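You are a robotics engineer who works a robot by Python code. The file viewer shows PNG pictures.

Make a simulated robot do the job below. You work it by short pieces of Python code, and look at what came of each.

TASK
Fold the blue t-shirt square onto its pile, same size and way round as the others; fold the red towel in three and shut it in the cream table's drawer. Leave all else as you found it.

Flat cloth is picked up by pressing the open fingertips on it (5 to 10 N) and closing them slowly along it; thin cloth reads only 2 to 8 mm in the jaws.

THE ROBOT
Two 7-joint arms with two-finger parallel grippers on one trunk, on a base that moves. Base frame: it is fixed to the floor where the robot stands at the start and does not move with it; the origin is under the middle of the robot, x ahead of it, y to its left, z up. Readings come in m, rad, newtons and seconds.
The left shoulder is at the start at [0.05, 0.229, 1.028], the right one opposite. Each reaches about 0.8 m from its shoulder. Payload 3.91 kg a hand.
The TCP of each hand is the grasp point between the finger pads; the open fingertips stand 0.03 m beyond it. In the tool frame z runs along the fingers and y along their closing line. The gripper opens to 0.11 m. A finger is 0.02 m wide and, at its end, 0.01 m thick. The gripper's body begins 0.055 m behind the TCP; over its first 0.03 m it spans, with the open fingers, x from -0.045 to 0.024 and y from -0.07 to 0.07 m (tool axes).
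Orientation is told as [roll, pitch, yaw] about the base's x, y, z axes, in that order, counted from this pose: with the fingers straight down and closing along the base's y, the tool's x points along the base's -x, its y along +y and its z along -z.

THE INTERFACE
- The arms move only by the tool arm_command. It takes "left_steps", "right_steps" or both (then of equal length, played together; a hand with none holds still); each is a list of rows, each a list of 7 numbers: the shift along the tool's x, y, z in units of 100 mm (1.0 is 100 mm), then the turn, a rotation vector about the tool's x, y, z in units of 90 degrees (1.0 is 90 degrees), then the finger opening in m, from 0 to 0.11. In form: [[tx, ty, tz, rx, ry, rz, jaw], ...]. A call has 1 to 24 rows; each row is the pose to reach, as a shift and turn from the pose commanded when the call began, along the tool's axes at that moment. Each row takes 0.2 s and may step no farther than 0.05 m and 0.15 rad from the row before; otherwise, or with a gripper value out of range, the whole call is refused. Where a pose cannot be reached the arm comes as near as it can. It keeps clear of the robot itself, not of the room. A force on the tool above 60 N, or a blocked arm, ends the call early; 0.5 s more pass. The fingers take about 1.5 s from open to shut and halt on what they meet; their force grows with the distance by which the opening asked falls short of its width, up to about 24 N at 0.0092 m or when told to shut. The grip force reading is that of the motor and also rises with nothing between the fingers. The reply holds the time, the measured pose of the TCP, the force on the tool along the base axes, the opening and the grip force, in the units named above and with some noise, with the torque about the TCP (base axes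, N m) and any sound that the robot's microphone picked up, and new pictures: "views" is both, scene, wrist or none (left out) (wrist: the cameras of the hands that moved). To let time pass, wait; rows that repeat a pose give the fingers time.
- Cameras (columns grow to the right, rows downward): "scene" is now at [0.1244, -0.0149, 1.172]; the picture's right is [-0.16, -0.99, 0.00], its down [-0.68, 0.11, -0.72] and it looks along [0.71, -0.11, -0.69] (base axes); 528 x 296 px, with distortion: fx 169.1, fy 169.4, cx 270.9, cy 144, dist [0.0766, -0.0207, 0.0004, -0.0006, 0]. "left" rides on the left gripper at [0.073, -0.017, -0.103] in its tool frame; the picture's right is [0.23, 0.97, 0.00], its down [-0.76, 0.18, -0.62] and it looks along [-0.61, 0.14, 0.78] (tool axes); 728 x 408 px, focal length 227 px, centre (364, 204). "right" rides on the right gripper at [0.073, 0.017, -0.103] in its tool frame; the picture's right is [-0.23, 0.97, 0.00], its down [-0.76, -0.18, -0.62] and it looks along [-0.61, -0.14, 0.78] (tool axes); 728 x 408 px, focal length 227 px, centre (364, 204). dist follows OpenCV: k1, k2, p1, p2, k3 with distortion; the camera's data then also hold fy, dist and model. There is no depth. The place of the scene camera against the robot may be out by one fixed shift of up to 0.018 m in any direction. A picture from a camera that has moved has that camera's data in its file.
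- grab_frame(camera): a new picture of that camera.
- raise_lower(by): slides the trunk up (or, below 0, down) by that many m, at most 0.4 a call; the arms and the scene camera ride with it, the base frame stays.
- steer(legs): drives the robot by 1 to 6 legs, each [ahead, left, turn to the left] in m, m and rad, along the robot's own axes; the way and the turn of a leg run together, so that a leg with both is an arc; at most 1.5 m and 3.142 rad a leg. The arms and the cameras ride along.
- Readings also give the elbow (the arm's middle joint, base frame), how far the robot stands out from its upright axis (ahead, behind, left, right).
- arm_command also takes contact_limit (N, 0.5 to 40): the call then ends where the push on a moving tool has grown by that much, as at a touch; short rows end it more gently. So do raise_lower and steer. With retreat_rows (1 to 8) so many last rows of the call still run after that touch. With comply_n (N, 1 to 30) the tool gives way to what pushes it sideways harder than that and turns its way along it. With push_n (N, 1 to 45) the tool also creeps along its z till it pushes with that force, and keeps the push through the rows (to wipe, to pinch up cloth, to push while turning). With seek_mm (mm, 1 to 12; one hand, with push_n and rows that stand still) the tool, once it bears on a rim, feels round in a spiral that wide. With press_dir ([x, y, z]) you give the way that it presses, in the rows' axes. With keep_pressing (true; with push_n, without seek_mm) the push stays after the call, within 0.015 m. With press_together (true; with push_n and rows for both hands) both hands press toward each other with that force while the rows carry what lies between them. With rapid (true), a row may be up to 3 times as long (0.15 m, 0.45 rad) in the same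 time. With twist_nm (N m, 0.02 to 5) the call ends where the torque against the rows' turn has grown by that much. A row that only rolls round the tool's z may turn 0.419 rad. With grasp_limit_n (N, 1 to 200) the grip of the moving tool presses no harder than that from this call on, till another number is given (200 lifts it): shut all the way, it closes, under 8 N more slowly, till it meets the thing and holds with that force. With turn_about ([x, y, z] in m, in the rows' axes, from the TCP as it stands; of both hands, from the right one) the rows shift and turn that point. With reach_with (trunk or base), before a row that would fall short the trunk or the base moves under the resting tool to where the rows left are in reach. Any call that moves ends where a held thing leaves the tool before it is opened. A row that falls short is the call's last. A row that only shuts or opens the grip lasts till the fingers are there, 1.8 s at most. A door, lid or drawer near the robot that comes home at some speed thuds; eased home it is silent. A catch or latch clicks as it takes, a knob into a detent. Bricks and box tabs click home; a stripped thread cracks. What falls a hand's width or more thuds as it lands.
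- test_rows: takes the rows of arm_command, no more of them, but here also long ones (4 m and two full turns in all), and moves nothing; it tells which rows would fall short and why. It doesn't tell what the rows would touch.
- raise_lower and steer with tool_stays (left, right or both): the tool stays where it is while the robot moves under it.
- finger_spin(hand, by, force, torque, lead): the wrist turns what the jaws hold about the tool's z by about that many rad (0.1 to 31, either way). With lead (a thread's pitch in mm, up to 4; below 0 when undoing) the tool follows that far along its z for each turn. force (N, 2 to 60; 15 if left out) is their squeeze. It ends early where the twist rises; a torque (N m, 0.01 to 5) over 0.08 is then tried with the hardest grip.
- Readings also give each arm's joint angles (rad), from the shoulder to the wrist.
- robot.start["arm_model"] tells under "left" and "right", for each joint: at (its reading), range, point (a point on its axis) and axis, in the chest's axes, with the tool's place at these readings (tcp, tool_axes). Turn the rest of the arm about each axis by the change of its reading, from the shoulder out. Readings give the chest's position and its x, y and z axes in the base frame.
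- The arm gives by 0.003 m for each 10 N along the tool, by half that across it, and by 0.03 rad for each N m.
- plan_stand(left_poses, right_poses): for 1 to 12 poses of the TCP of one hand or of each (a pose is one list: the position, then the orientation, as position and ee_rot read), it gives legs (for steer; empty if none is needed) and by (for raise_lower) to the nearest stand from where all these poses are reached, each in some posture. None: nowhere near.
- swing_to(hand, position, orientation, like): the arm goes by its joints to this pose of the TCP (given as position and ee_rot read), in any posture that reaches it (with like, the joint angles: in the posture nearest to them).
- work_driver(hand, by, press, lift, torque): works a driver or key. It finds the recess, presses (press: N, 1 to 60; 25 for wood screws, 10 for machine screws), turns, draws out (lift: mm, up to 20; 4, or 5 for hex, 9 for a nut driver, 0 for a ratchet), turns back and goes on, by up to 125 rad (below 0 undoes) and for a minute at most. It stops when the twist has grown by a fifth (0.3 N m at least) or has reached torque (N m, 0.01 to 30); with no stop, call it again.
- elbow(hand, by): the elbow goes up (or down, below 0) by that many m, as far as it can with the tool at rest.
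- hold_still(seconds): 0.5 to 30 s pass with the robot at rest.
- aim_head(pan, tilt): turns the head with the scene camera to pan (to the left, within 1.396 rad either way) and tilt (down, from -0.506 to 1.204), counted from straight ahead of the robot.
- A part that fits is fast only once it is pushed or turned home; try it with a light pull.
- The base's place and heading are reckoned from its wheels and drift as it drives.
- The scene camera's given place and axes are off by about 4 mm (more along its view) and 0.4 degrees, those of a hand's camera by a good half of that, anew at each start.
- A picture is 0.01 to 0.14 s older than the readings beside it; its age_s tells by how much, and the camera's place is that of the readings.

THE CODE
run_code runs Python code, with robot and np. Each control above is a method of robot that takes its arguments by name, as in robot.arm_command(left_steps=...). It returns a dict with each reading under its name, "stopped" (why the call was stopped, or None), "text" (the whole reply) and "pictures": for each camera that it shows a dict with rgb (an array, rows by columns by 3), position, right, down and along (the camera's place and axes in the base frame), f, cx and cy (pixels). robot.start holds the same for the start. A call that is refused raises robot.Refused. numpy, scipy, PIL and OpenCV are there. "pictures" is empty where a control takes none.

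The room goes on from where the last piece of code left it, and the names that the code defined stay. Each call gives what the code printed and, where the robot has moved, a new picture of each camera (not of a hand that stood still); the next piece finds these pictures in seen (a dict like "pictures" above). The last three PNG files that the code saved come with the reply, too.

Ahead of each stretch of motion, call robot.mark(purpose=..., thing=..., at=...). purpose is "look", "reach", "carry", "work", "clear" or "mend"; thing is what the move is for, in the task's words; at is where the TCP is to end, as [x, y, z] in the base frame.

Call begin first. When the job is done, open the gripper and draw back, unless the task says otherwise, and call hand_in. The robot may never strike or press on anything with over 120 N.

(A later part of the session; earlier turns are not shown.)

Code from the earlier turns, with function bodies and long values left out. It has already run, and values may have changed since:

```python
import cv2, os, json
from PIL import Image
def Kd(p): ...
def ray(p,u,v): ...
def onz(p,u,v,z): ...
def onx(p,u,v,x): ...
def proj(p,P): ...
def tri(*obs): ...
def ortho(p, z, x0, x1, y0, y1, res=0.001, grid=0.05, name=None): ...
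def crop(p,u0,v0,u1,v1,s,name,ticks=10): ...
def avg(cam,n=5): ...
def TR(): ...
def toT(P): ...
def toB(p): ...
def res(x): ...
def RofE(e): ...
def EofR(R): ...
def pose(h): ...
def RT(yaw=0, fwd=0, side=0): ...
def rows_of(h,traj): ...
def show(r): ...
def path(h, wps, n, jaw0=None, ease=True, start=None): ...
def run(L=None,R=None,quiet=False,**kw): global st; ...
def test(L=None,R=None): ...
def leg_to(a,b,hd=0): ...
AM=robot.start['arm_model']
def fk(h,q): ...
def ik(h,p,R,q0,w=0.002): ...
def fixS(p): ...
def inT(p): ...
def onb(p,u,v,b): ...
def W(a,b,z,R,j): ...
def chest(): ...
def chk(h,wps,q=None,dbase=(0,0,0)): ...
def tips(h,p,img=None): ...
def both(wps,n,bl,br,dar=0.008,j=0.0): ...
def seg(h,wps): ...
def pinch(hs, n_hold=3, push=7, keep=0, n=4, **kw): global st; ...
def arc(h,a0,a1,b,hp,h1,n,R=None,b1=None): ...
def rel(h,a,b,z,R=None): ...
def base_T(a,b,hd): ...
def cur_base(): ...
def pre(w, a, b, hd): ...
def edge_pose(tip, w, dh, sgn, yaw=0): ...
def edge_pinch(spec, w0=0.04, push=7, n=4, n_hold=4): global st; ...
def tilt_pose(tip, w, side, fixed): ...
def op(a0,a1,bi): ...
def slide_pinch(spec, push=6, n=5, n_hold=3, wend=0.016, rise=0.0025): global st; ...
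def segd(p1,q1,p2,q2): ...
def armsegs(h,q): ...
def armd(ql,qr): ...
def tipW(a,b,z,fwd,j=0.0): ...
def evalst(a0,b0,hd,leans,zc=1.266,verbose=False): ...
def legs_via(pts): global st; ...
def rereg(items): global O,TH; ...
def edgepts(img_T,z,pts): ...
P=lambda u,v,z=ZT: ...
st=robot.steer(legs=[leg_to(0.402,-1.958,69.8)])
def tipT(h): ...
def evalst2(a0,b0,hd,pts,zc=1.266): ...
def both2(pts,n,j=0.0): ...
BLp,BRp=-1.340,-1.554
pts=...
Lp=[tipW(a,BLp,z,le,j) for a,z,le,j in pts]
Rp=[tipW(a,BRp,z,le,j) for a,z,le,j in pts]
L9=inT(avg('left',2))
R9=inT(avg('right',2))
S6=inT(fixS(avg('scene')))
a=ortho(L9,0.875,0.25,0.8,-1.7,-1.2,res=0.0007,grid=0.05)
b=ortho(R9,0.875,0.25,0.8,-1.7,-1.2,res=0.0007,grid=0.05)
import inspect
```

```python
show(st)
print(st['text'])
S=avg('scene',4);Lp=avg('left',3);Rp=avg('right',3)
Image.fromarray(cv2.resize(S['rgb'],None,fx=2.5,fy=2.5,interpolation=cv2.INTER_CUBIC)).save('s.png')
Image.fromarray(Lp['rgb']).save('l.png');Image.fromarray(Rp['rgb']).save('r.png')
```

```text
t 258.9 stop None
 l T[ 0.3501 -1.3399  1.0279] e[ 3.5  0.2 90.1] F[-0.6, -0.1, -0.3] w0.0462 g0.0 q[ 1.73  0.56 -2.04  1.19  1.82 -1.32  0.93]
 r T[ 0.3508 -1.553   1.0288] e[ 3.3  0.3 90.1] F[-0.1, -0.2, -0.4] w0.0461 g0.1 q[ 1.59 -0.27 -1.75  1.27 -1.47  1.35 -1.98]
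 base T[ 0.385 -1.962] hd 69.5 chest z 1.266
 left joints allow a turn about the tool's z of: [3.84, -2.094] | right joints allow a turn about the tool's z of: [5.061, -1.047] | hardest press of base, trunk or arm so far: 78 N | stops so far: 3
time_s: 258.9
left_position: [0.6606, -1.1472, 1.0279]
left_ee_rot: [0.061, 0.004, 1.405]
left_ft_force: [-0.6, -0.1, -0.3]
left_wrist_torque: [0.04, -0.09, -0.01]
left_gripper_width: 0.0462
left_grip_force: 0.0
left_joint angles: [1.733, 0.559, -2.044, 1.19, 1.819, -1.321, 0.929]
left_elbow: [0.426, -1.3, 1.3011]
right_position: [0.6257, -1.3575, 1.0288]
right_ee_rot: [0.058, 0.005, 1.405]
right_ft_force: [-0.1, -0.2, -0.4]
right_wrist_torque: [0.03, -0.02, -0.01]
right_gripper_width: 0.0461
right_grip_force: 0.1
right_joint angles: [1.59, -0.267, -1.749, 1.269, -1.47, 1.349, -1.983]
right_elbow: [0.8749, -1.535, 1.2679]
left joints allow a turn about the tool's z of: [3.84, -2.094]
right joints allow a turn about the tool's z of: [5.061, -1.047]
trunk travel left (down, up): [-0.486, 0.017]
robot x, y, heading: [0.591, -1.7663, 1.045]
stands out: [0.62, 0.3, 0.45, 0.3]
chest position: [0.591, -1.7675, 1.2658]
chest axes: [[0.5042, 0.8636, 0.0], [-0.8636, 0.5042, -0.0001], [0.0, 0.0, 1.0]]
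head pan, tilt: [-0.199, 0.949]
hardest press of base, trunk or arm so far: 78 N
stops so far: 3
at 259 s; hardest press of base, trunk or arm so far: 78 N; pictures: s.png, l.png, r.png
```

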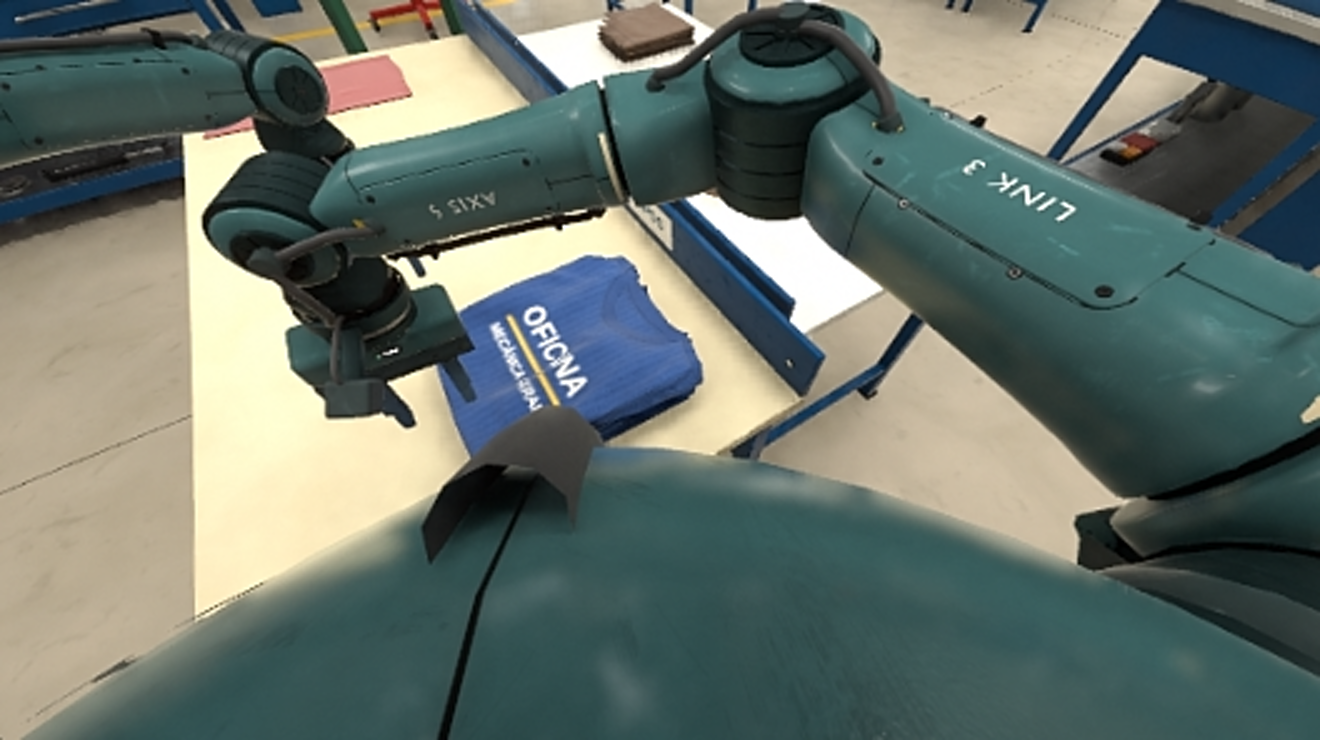

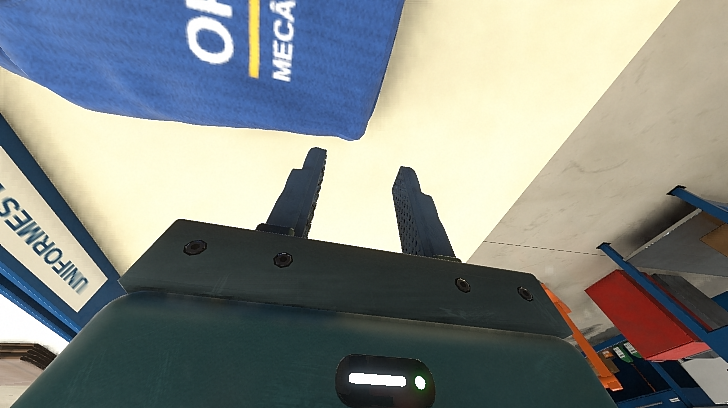

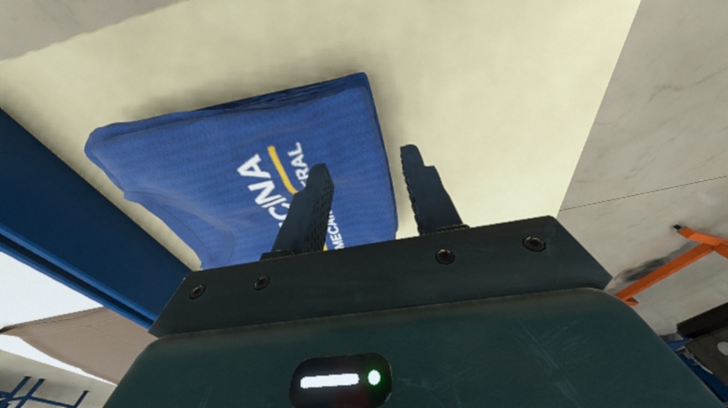

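```python
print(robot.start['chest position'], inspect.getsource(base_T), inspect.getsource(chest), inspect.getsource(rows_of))
def RB(x,y,z,yaw,j,fwd=0):
    p0,R0=cur_base()
    return (p0+R0@np.array([x,y,z]), R0@TR().T@RT(yaw,fwd), j)
Lw=[RB(0.40,0.27,1.06,-90,0.042)];Rw=[RB(0.40,-0.27,1.06,-90,0.042)]
L=path('left',Lw,16);R=path('right',Rw,16)
test(L,R)
ql=chk('left',L[1::2]);qr=chk('right',R[1::2])
def chkrel(h,pts,q,cz):
    for (x,y,z,yaw,fwd) in pts:
        R=TR().T@RT(yaw,fwd)
        q,e=ik(h,np.array([x,y,z-cz]),R,q);el=fk(h,q)[2][3]
        print(h[0],(x,y,z,yaw,fwd),'err %.4f'%e,q.round(2),'elbow',(el+[0,0,cz]).round(2))
    return q
for cz in(1.15,):
  for h,q,s in(('left',ql,1),('right',qr,-1)):
    chkrel(h,[(0.38,s*.2,0.95,-90,0),(0.34,s*.135,0.834,-90,0),(0.30,s*.135,0.95,-90,0),(0.28,s*.135,1.03,-90,0),(0.40,s*.135,0.96,-90,0),(0.48,s*.135,0.84,-90,0),(0.55,s*.135,0.9,-90,0),(0.63,s*.135,0.834,-90,0),(0.5,s*.135,0.95,-90,0),(0.33,s*.135,0.845,-90,0)],q,cz)
print(AM['left']['range'],AM['right']['range'])
```

```text
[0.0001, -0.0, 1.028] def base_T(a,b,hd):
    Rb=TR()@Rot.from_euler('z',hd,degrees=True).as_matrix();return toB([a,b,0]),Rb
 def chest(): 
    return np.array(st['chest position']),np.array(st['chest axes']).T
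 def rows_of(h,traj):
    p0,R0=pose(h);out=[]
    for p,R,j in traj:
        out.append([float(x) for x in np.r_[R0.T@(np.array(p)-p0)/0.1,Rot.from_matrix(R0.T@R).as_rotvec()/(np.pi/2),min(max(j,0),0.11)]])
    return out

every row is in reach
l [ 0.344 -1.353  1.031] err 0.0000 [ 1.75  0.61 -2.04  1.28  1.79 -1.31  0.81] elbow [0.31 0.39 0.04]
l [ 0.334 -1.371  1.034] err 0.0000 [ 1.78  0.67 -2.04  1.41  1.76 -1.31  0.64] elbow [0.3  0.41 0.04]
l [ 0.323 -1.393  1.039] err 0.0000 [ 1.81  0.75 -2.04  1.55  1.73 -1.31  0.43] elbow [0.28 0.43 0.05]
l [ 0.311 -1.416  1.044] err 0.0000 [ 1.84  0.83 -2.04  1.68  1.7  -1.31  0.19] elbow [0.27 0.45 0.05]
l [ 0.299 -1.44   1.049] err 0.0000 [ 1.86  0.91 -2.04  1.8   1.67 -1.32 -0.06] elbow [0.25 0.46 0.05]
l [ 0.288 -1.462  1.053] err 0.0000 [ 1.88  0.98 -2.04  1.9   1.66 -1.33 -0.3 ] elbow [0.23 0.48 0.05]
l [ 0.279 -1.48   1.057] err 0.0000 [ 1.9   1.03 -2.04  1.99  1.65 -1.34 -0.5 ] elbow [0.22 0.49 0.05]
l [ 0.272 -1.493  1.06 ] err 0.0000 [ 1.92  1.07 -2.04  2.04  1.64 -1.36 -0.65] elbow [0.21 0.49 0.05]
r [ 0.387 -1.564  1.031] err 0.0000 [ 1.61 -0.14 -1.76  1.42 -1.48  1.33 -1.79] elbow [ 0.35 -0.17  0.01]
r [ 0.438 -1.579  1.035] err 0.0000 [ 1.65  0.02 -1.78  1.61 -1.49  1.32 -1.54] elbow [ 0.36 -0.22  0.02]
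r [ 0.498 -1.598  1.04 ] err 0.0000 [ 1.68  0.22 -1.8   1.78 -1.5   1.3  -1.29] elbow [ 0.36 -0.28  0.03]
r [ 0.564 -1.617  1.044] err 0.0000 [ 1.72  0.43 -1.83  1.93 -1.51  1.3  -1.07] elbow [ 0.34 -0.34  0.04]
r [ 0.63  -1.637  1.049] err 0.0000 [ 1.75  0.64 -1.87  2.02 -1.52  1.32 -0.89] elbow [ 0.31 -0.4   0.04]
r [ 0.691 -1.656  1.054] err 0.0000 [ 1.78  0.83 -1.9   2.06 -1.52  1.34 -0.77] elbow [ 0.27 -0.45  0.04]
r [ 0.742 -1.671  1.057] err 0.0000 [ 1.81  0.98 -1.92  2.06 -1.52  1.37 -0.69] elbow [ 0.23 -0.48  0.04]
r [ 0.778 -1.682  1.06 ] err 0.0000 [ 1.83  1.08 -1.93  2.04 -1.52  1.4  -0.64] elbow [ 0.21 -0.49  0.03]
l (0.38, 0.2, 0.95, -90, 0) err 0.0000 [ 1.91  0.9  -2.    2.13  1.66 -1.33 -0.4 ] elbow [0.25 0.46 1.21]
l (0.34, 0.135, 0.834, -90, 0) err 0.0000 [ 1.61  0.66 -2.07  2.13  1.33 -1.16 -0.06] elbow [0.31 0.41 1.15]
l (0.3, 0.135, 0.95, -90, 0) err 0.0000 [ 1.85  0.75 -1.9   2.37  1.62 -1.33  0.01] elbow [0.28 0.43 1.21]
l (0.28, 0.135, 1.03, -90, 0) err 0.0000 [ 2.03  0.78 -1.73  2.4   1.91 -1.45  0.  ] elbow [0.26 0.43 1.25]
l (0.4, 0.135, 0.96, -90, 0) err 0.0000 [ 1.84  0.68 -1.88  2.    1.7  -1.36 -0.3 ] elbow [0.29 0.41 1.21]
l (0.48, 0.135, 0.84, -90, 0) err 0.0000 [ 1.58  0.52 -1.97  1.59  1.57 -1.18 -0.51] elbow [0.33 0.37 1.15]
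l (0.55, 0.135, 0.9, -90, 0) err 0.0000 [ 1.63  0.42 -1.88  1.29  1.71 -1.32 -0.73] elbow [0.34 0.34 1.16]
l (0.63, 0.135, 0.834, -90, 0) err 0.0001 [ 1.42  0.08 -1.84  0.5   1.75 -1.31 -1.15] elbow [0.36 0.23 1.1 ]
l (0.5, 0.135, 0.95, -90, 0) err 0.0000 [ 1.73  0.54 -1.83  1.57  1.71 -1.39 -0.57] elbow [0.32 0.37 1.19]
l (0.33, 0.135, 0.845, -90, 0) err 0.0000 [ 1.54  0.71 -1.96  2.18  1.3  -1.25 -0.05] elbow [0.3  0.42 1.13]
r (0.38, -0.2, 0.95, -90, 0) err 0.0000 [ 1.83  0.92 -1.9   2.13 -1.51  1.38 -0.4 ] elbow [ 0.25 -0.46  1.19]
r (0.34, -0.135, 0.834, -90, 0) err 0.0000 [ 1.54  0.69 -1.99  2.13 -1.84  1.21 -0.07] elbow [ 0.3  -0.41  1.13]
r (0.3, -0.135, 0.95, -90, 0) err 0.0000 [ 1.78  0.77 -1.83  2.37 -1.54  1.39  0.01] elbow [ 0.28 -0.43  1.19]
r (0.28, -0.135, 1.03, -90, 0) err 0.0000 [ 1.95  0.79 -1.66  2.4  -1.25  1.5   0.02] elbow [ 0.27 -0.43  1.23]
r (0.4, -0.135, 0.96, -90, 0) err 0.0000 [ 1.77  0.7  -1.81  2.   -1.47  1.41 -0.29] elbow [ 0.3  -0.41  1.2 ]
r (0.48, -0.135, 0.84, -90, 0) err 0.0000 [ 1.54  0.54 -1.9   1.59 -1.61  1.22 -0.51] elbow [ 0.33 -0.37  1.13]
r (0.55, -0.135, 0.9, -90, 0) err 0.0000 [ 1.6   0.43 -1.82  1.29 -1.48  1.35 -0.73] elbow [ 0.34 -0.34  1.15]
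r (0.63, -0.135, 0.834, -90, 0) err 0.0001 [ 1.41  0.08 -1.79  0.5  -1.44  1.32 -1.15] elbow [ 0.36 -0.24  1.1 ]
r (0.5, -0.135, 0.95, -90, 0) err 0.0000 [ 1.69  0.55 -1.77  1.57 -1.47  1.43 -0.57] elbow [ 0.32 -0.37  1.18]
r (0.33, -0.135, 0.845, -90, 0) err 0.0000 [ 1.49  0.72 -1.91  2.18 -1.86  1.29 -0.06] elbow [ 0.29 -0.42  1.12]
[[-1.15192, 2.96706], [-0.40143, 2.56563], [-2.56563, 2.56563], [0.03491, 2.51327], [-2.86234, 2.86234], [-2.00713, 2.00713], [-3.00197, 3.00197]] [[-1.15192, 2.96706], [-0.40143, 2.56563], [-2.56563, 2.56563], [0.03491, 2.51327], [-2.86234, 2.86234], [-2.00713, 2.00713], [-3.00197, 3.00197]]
at 259 s; hardest press of base, trunk or arm so far: 78 N; pictures: scene
```

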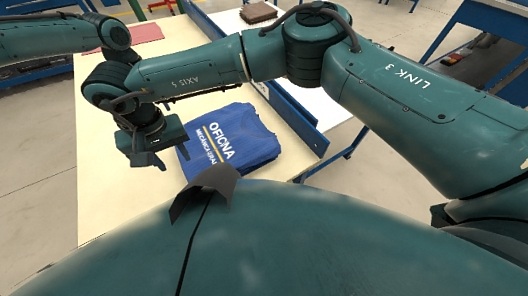

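```python
robot.mark(purpose='clear',thing='blue t-shirt',at=[float(x) for x in Rw[0][0]])
run(L,R)
S=avg('scene',5);ST=inT(fixS(S))
Image.fromarray(cv2.resize(S['rgb'],None,fx=2.5,fy=2.5,interpolation=cv2.INTER_CUBIC)).save('s.png')
ortho(ST,0.87,0.2,0.8,-1.75,-1.15,0.001,0.05,'o.png');
```

```text
t 262.6 stop None
 l T[ 0.2724 -1.4932  1.0594] e[  0.2  -0.2 -20.5] F[-0.6, 0.2, -0.2] w0.0433 g0.0 q[ 1.9   1.08 -2.02  2.05  1.64 -1.35 -0.64]
 r T[ 0.7783 -1.6821  1.0616] e[  0.2  -0.3 -20.5] F[-0.2, 0.2, -0.1] w0.0432 g0.1 q[ 1.84  1.08 -1.94  2.04 -1.52  1.4  -0.64]
 base T[ 0.385 -1.962] hd 69.5 chest z 1.266
 left joints allow a turn about the tool's z of: [2.269, -3.665] | right joints allow a turn about the tool's z of: [3.665, -2.269] | hardest press of base, trunk or arm so far: 78 N | stops so far: 3
at 263 s; hardest press of base, trunk or arm so far: 78 N; pictures: scene, right, left, s.png, o.png
```

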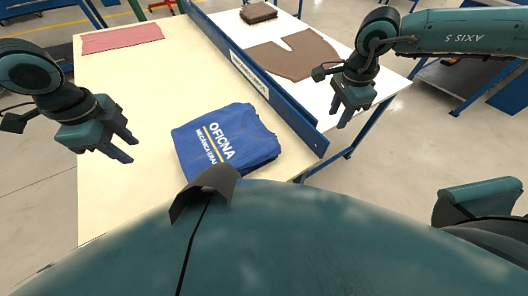

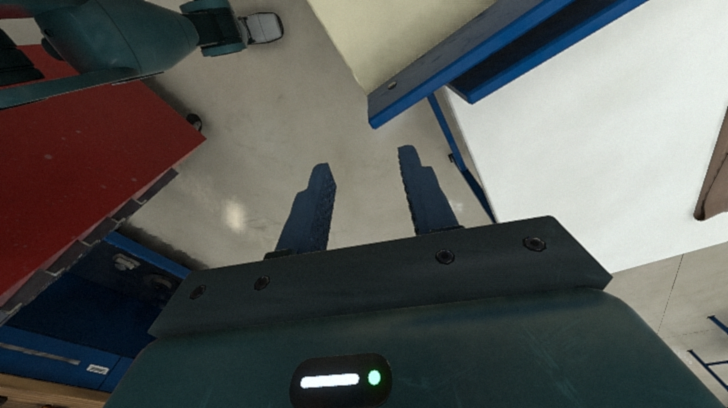

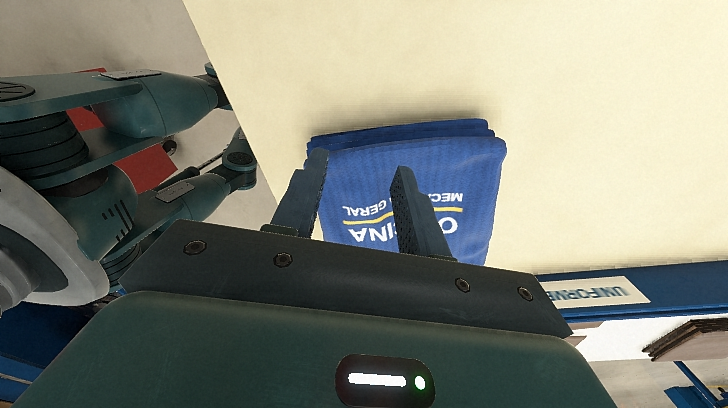

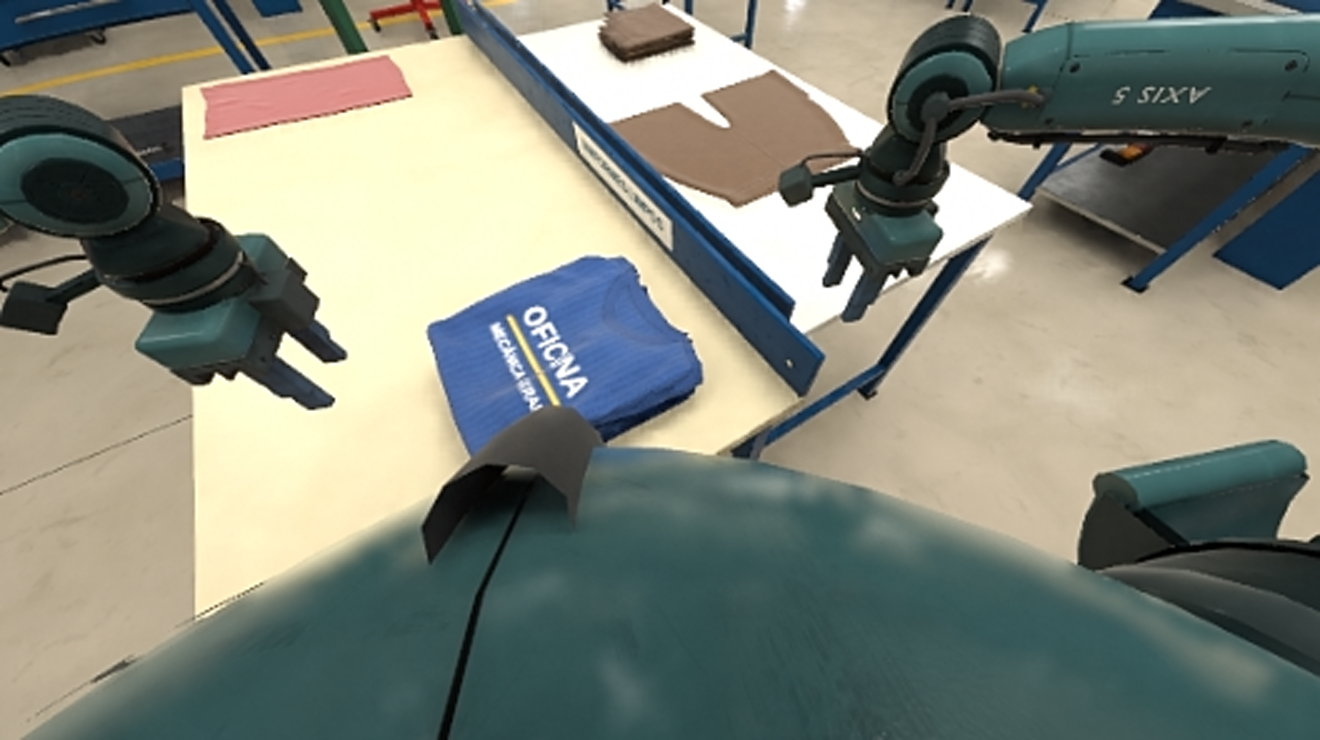

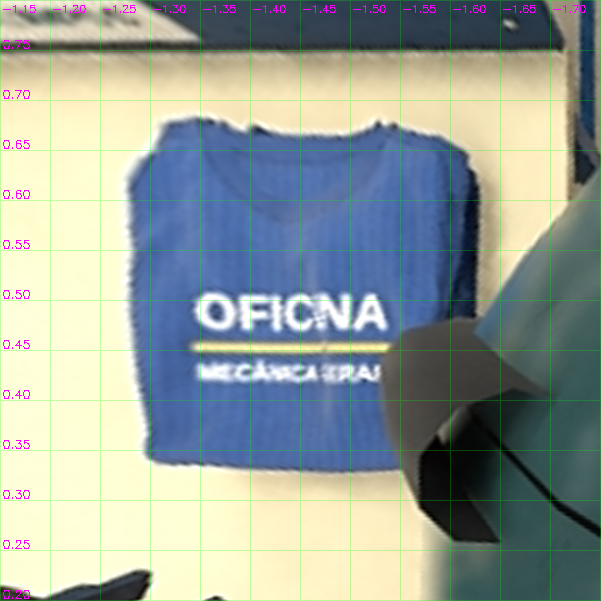

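```python
legs=legs_via([(-0.36,-2.01,25),(-0.55,-1.50,0),(-0.55,-0.55,0)]);print(np.round(legs,3))
robot.mark(purpose='reach',thing='red towel',at=[float(x) for x in toB([-0.15,-0.28,1.06])])
st=robot.steer(legs=legs);show(st)
S=avg('scene',5);ST=inT(fixS(S))
Image.fromarray(cv2.resize(S['rgb'],None,fx=2.5,fy=2.5,interpolation=cv2.INTER_CUBIC)).save('s.png')
ortho(ST,0.803,-0.2,0.9,-1.9,0.3,0.002,0.1,'o.png');
```

```text
[[-0.555  0.527 -0.776]
 [-0.076  0.543 -0.436]
 [ 0.     0.95   0.   ]]
t 280.6 stop None
 l T[-0.1498 -0.2998  1.0588] e[  0.2  -0.2 -89.8] F[-0.1, 0.1, -0.2] w0.0433 g0.1 q[ 1.9   1.08 -2.02  2.04  1.64 -1.35 -0.64]
 r T[-0.1488 -0.8385  1.0621] e[  0.2  -0.5 -89.9] F[0.1, 0.0, -0.5] w0.0432 g0.1 q[ 1.84  1.08 -1.94  2.04 -1.52  1.4  -0.64]
 base T[-0.551 -0.57 ] hd -0.3 chest z 1.266
 hardest press of base, trunk or arm so far: 78 N | stops so far: 3
at 281 s; hardest press of base, trunk or arm so far: 78 N; pictures: scene, right, left, s.png, o.png
```

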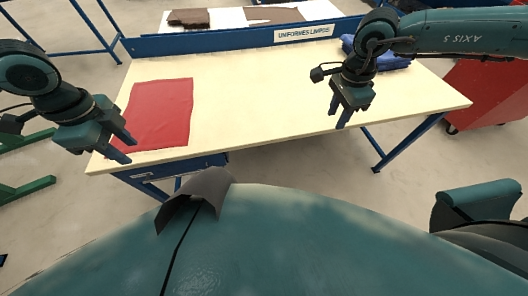

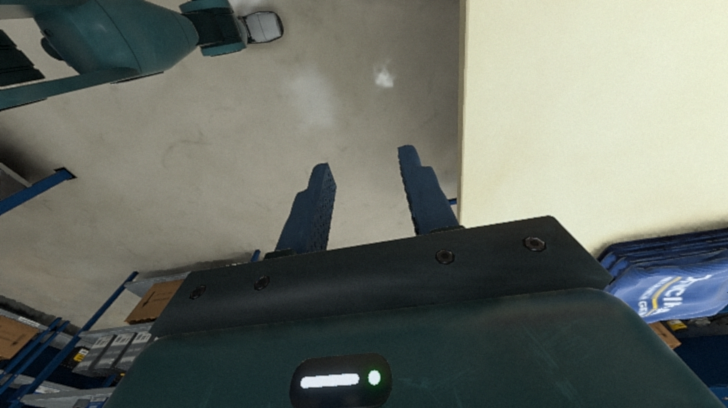

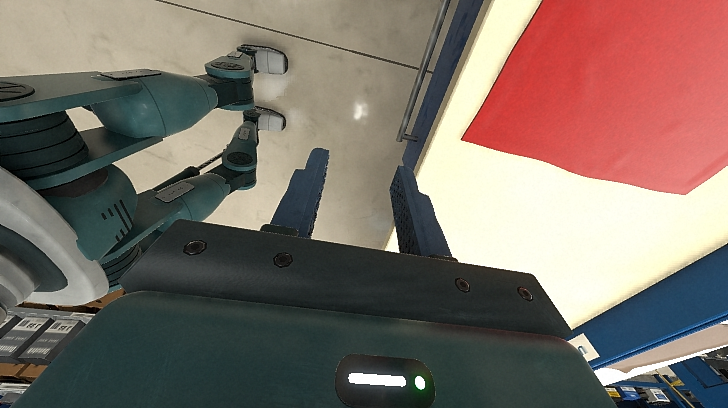

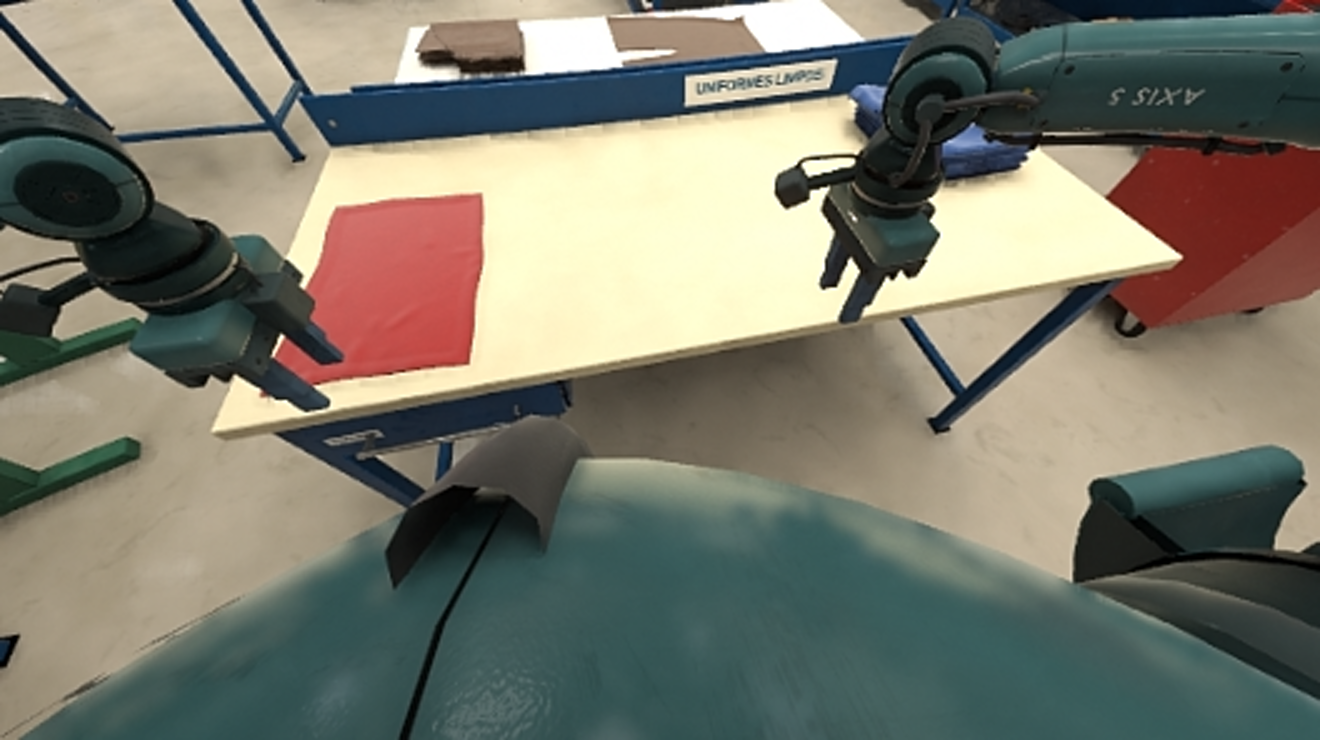

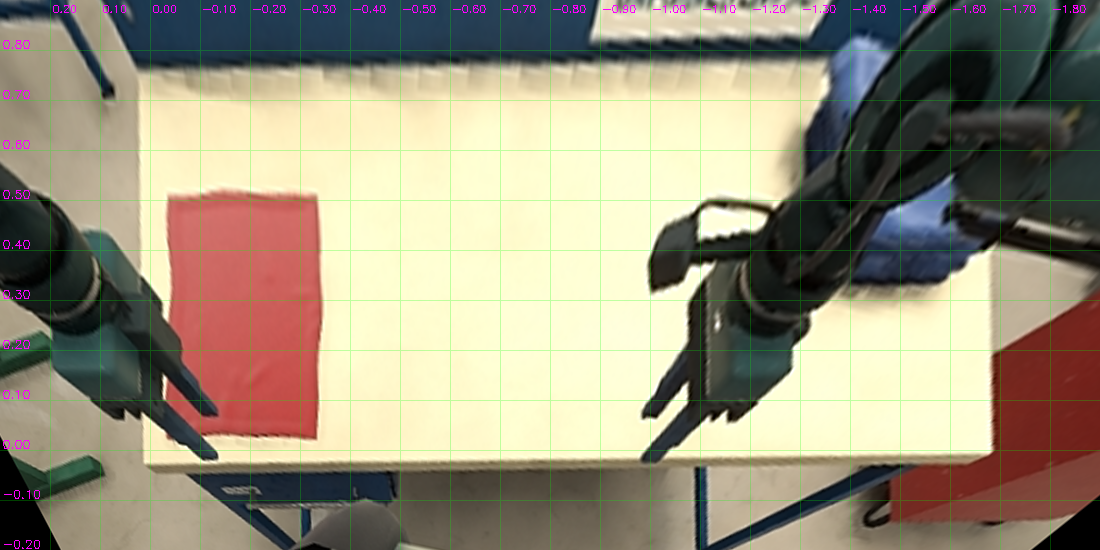

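```python
rereg([((-0.027,0.013),0,0),((-0.007,-1.683),0,-1.695),((0.765,0.025),0.793,0)])
ST=inT(fixS(S));LT=inT(avg('left',3));RTp=inT(avg('right',3))
for n,(u,v) in {'trolley foot':(10,650),'green1':(138,450),'green2':(138,330),'green3':(0,500)}.items(): print(n,onz(ST,u/2.5,v/2.5,0.02).round(2))
a=ortho(LT,0.805,-0.1,0.6,-0.45,0.1,0.001,0.05);b=ortho(ST,0.805,-0.1,0.6,-0.45,0.1,0.001,0.05)
Image.fromarray(np.hstack([a,b])).save('o.png')
print('edge by right cam',onz(RTp,467,10,0.803).round(3),onz(RTp,462,200,0.803).round(3))
print('edge by left cam',onz(LT,494,2,0.803).round(3),onz(LT,419,172,0.803).round(3))
show(st)
```

```text
rereg [ 0.028 -0.014] -0.73 res [ 0.001 -0.    -0.001 -0.001 -0.     0.002]
trolley foot [-0.    1.06  0.02]
green1 [0.55 0.98 0.02]
green2 [1.11 1.2  0.02]
green3 [0.46 1.32 0.02]
edge by right cam [ 0.011 -0.797  0.803] [ 0.013 -1.099  0.803]
edge by left cam [ 0.003 -0.186  0.803] [ 0.001 -0.423  0.803]
t 280.6 stop None
 l T[-0.1259 -0.3115  1.0588] e[  0.2  -0.2 -90.5] F[-0.1, 0.1, -0.2] w0.0433 g0.1 q[ 1.9   1.08 -2.02  2.04  1.64 -1.35 -0.64]
 r T[-0.1318 -0.8502  1.0621] e[  0.2  -0.5 -90.6] F[0.1, 0.0, -0.5] w0.0432 g0.1 q[ 1.84  1.08 -1.94  2.04 -1.52  1.4  -0.64]
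 base T[-0.531 -0.577] hd -1.0 chest z 1.266
 hardest press of base, trunk or arm so far: 78 N | stops so far: 3
at 281 s; hardest press of base, trunk or arm so far: 78 N; pictures: o.png
```

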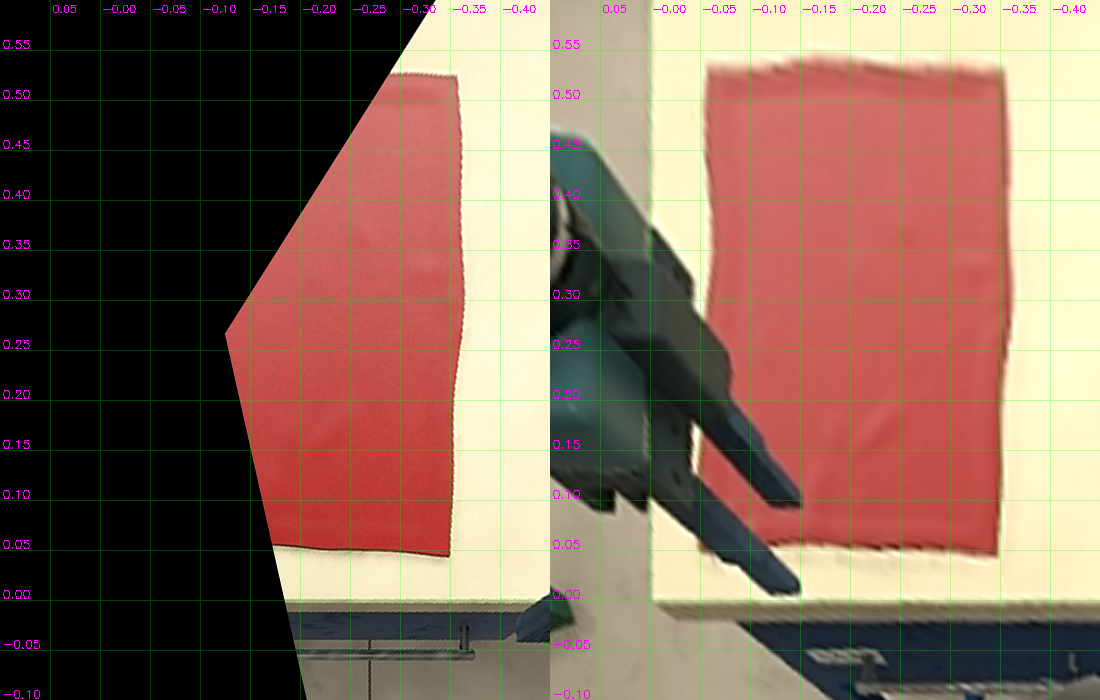

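```python
robot.mark(purpose='reach',thing='red towel',at=[float(x) for x in toB([0.11,0.07,0.95])])
st=robot.steer(legs=[leg_to(-0.295,-0.21,0)]);show(st)
st=robot.aim_head(pan=0.0,tilt=0.95)
S=avg('scene',5);ST=inT(fixS(S));LT=inT(avg('left',3));RTp=inT(avg('right',3))
Image.fromarray(cv2.resize(S['rgb'],None,fx=2.5,fy=2.5,interpolation=cv2.INTER_CUBIC)).save('s.png')
Image.fromarray(np.hstack([ortho(p,0.805,-0.1,0.85,-0.5,0.1,0.00125,0.05) for p in(LT,ST,RTp)])).save('o.png')
```

```text
t 284.4 stop None
 l T[0.101  0.0748 1.0587] e[  0.1  -0.2 -89.1] F[-0.4, 0.3, 0.0] w0.0433 g0.1 q[ 1.9   1.08 -2.02  2.04  1.64 -1.35 -0.64]
 r T[ 0.1079 -0.464   1.0619] e[  0.2  -0.5 -89.2] F[0.5, 0.3, 0.0] w0.0432 g0.0 q[ 1.84  1.08 -1.94  2.04 -1.52  1.4  -0.64]
 base T[-0.294 -0.2  ] hd 0.3 chest z 1.266
 hardest press of base, trunk or arm so far: 78 N | stops so far: 3
at 286 s; hardest press of base, trunk or arm so far: 78 N; pictures: scene, right, left, s.png, o.png
```

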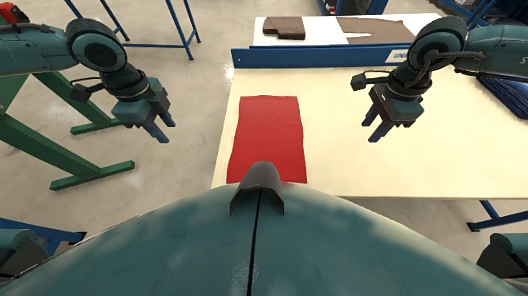

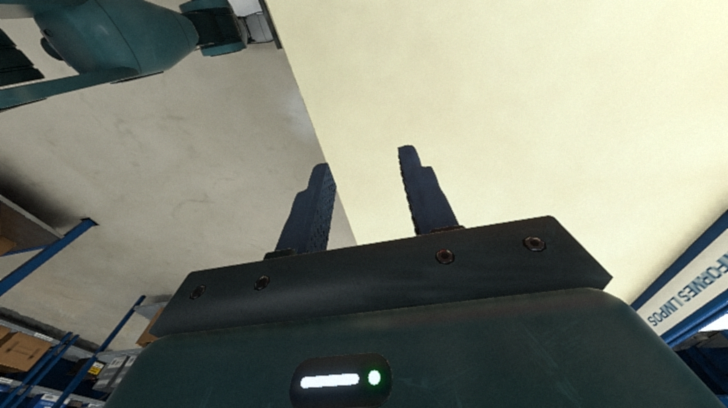

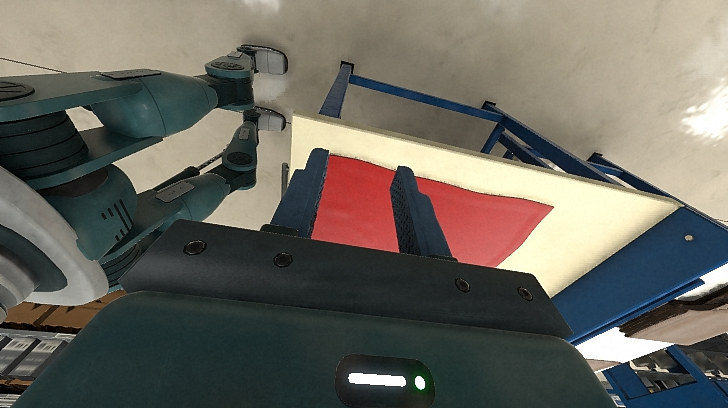

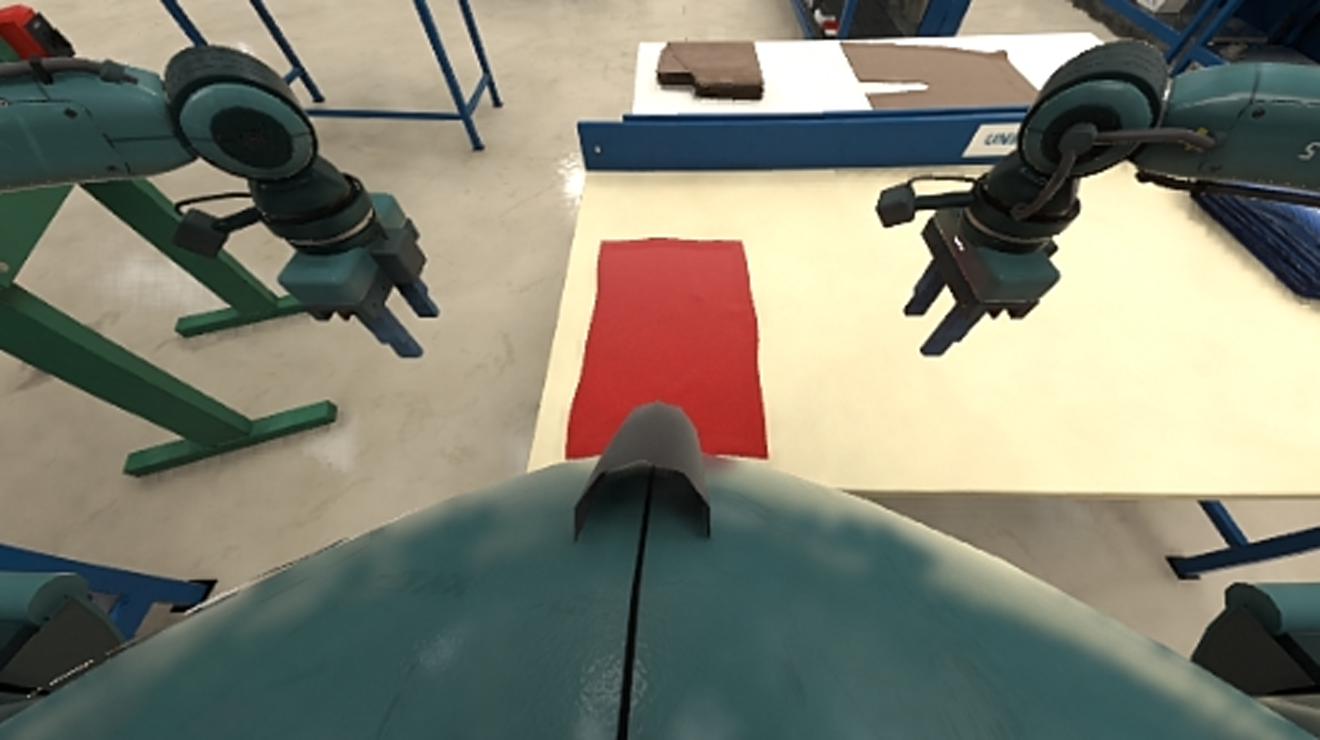

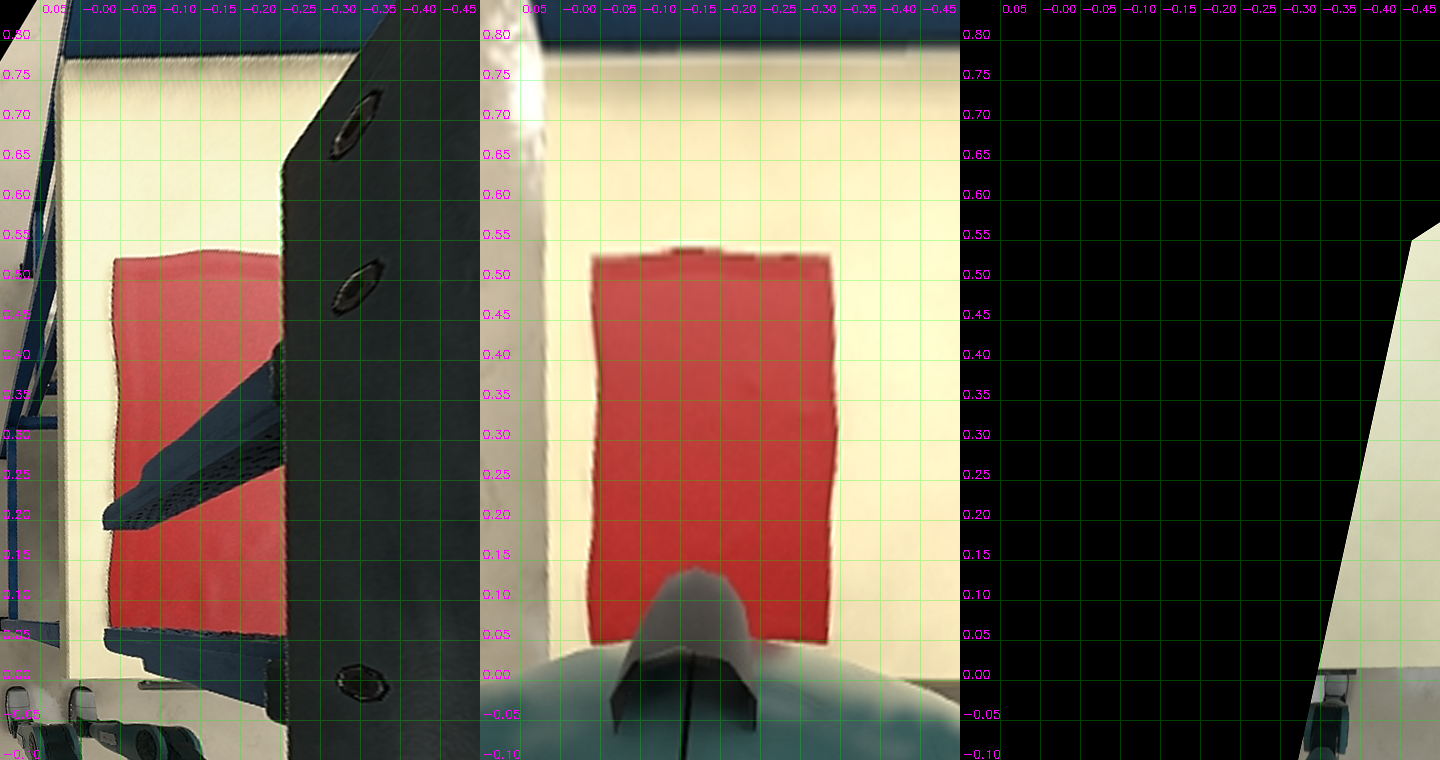

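```python
rereg([((0.001,0.015),0,0),((0.0,-0.5),0,None),((0.79,0.017),None,0)])
ST=inT(fixS(S));LT=inT(avg('left',3));RTp=inT(avg('right',3))
ims=[]
for h,(u0,v0) in(('left',(135,100)),('right',(345,100))):
    p,R=pose(h);w=st[h+'_gripper_width']
    im=cv2.resize(np.ascontiguousarray(S['rgb'][v0:v0+55,u0:u0+55]),None,fx=10,fy=10,interpolation=cv2.INTER_CUBIC)
    for sy in(1,-1):
        for dx in(-.01,.01):
            for dy in(0,0.01):
                uv=proj(ST,toT(p+R@np.array([dx,sy*(w/2+dy),0.03]))[None])[0]
                cv2.circle(im,(int((uv[0]-u0+.5)*10),int((uv[1]-v0+.5)*10)),3,(255,0,0),-1)
    ims.append(im)
Image.fromarray(np.hstack(ims)).save('f.png')
ims=[]
for h,P in(('left',LT),('right',RTp)):
    p,R=pose(h);w=st[h+'_gripper_width'];u0,v0=280,130
    im=cv2.resize(np.ascontiguousarray(P['rgb'][v0:v0+80,u0:u0+160]),None,fx=4,fy=4,interpolation=cv2.INTER_CUBIC)
    for sy in(1,-1):
        for dx in(-.01,.01):
            for dy in(0,0.01):
                uv=proj(P,toT(p+R@np.array([dx,sy*(w/2+dy),0.03]))[None])[0]
                cv2.circle(im,(int((uv[0]-u0+.5)*4),int((uv[1]-v0+.5)*4)),2,(255,0,0),-1)
    ims.append(im)
Image.fromarray(np.hstack(ims)).save('g.png')
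print([onz(RTp,u,v,0.803).round(3) for u,v in((268,2),(300,92),(356,245))])
print([onz(ST,u/2.5-.3,v/2.5-.3,0.803).round(3) for u,v in((860,489),(1100,492),(1310,494))])
print(RTp['position'],LT['position'],ST['position'])
Image.fromarray(ortho(RTp,0.803,-0.1,0.85,-1.7,-0.4,0.00125,0.05)).save('o.png')
```

```text
rereg [-0.    -0.016] -0.07 res [ 0.001 -0.001 -0.001  0.001]
[array([ 0.016, -0.365,  0.803]), array([ 0.015, -0.466,  0.803]), array([ 0.015, -0.812,  0.803])]
[array([ 0.002, -0.472,  0.803]), array([ 0.004, -0.788,  0.803]), array([ 0.004, -1.062,  0.803])]
[ 0.12299247 -0.40669952  1.1649    ] [0.08183624 0.13225779 1.161     ] [-0.19698586 -0.2171574   1.39602795]
at 286 s; hardest press of base, trunk or arm so far: 78 N; pictures: f.png, g.png, o.png
```

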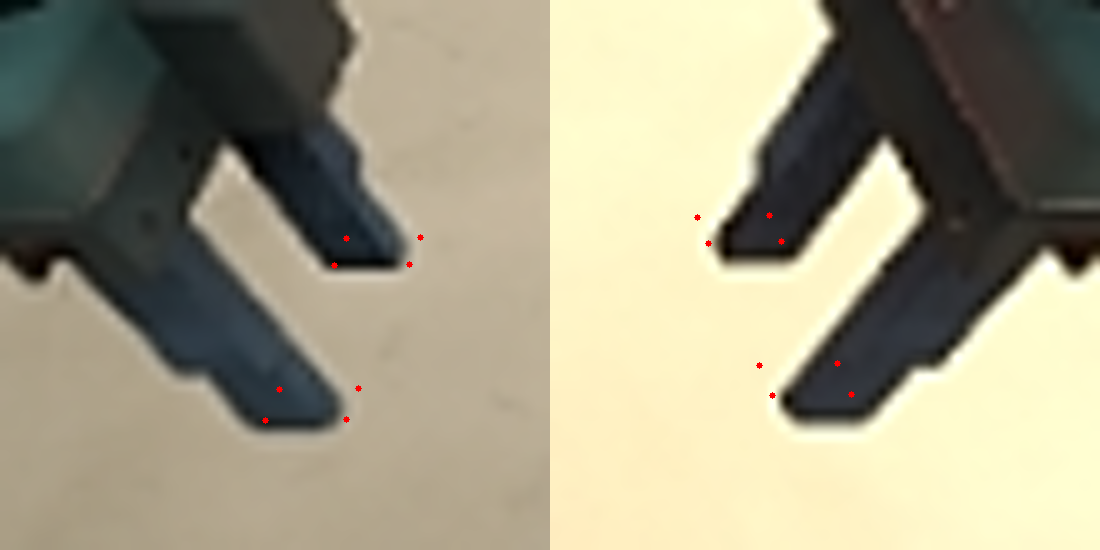

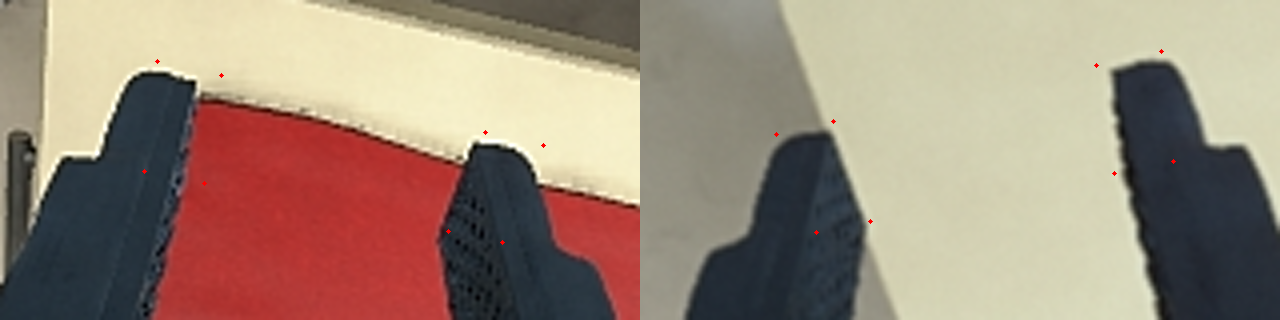

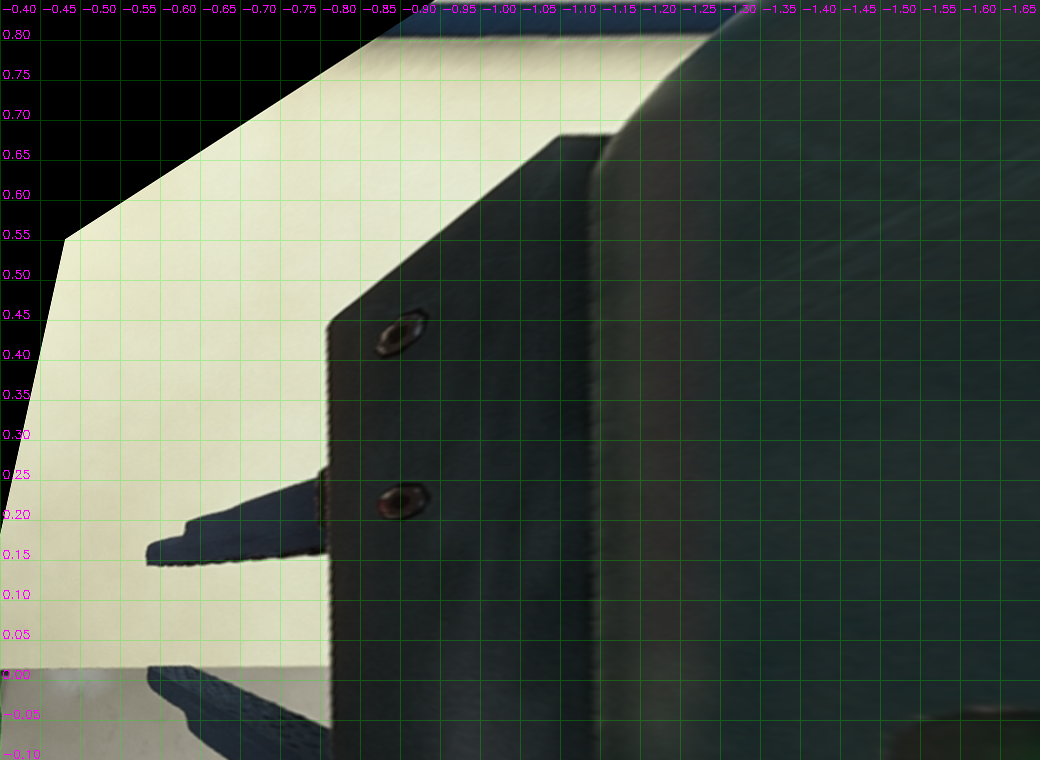

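```python
Rv=RT(-90);R00=RT(0)
OFF={'left':np.array([0.0,0.0,0]),'right':np.array([0.008,0.003,0])}
w0=0.038
tips={'left':np.array([0.080,-0.070,0.805]),'right':np.array([0.078,-0.336,0.805])}
robot.mark(purpose='reach',thing='red towel',at=[float(x) for x in toB([0.06,-0.07,0.835])])
st=robot.raise_lower(by=-0.11);show(st)
tr={}
for h in('left','right'):
    p,R=edge_pose(tips[h]+OFF[h]+[0,0,0.035],w0,0.002,1,-90)
    mid=toT(p)*0.75+toT(pose(h)[0])*0.25;mid[2]=0.915
    tr[h]=path(h,[(toB(mid),R,w0),(p,R,w0)],9)
test(tr['left'],tr['right'])
run(tr['left'],tr['right'])
LT=inT(avg('left',3));RTp=inT(avg('right',3))
Image.fromarray(np.hstack([ortho(LT,0.805,-0.03,0.17,-0.2,0.02,0.0004,0.01),ortho(RTp,0.805,-0.03,0.17,-0.44,-0.22,0.0004,0.01)])).save('o.png')
```

```text
t 287.4 stop None
 l T[0.1006 0.0584 0.9492] e[  0.2  -0.2 -89.3] F[-0.2, 0.1, 0.1] w0.0433 g0.0 q[ 1.91  1.08 -2.03  2.04  1.64 -1.35 -0.64]
 r T[ 0.1064 -0.4804  0.9526] e[  0.2  -0.4 -89.3] F[0.0, 0.1, -0.1] w0.0432 g0.0 q[ 1.85  1.08 -1.94  2.04 -1.52  1.4  -0.64]
 base T[-0.294 -0.216] hd 0.3 chest z 1.156
 hardest press of base, trunk or arm so far: 78 N | stops so far: 3
every row is in reach
t 289.7 stop None
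 l T[ 0.0599 -0.07    0.8685] e[  2.4   0.2 -89.8] F[-0.3, 0.1, -0.3] w0.0372 g0.1 q[ 1.69  0.7  -2.05  2.14  1.38 -1.18 -0.1 ]
 r T[ 0.0661 -0.3333  0.8685] e[  2.7   0.2 -90. ] F[0.0, 0.2, -0.4] w0.0371 g0.0 q[ 1.63  0.64 -1.98  2.11 -1.78  1.22 -0.06]
 base T[-0.294 -0.216] hd 0.3 chest z 1.156
 left joints allow a turn about the tool's z of: [2.967, -3.142] | right joints allow a turn about the tool's z of: [3.142, -2.967] | hardest press of base, trunk or arm so far: 78 N | stops so far: 3
at 290 s; hardest press of base, trunk or arm so far: 78 N; pictures: scene, right, left, o.png
```

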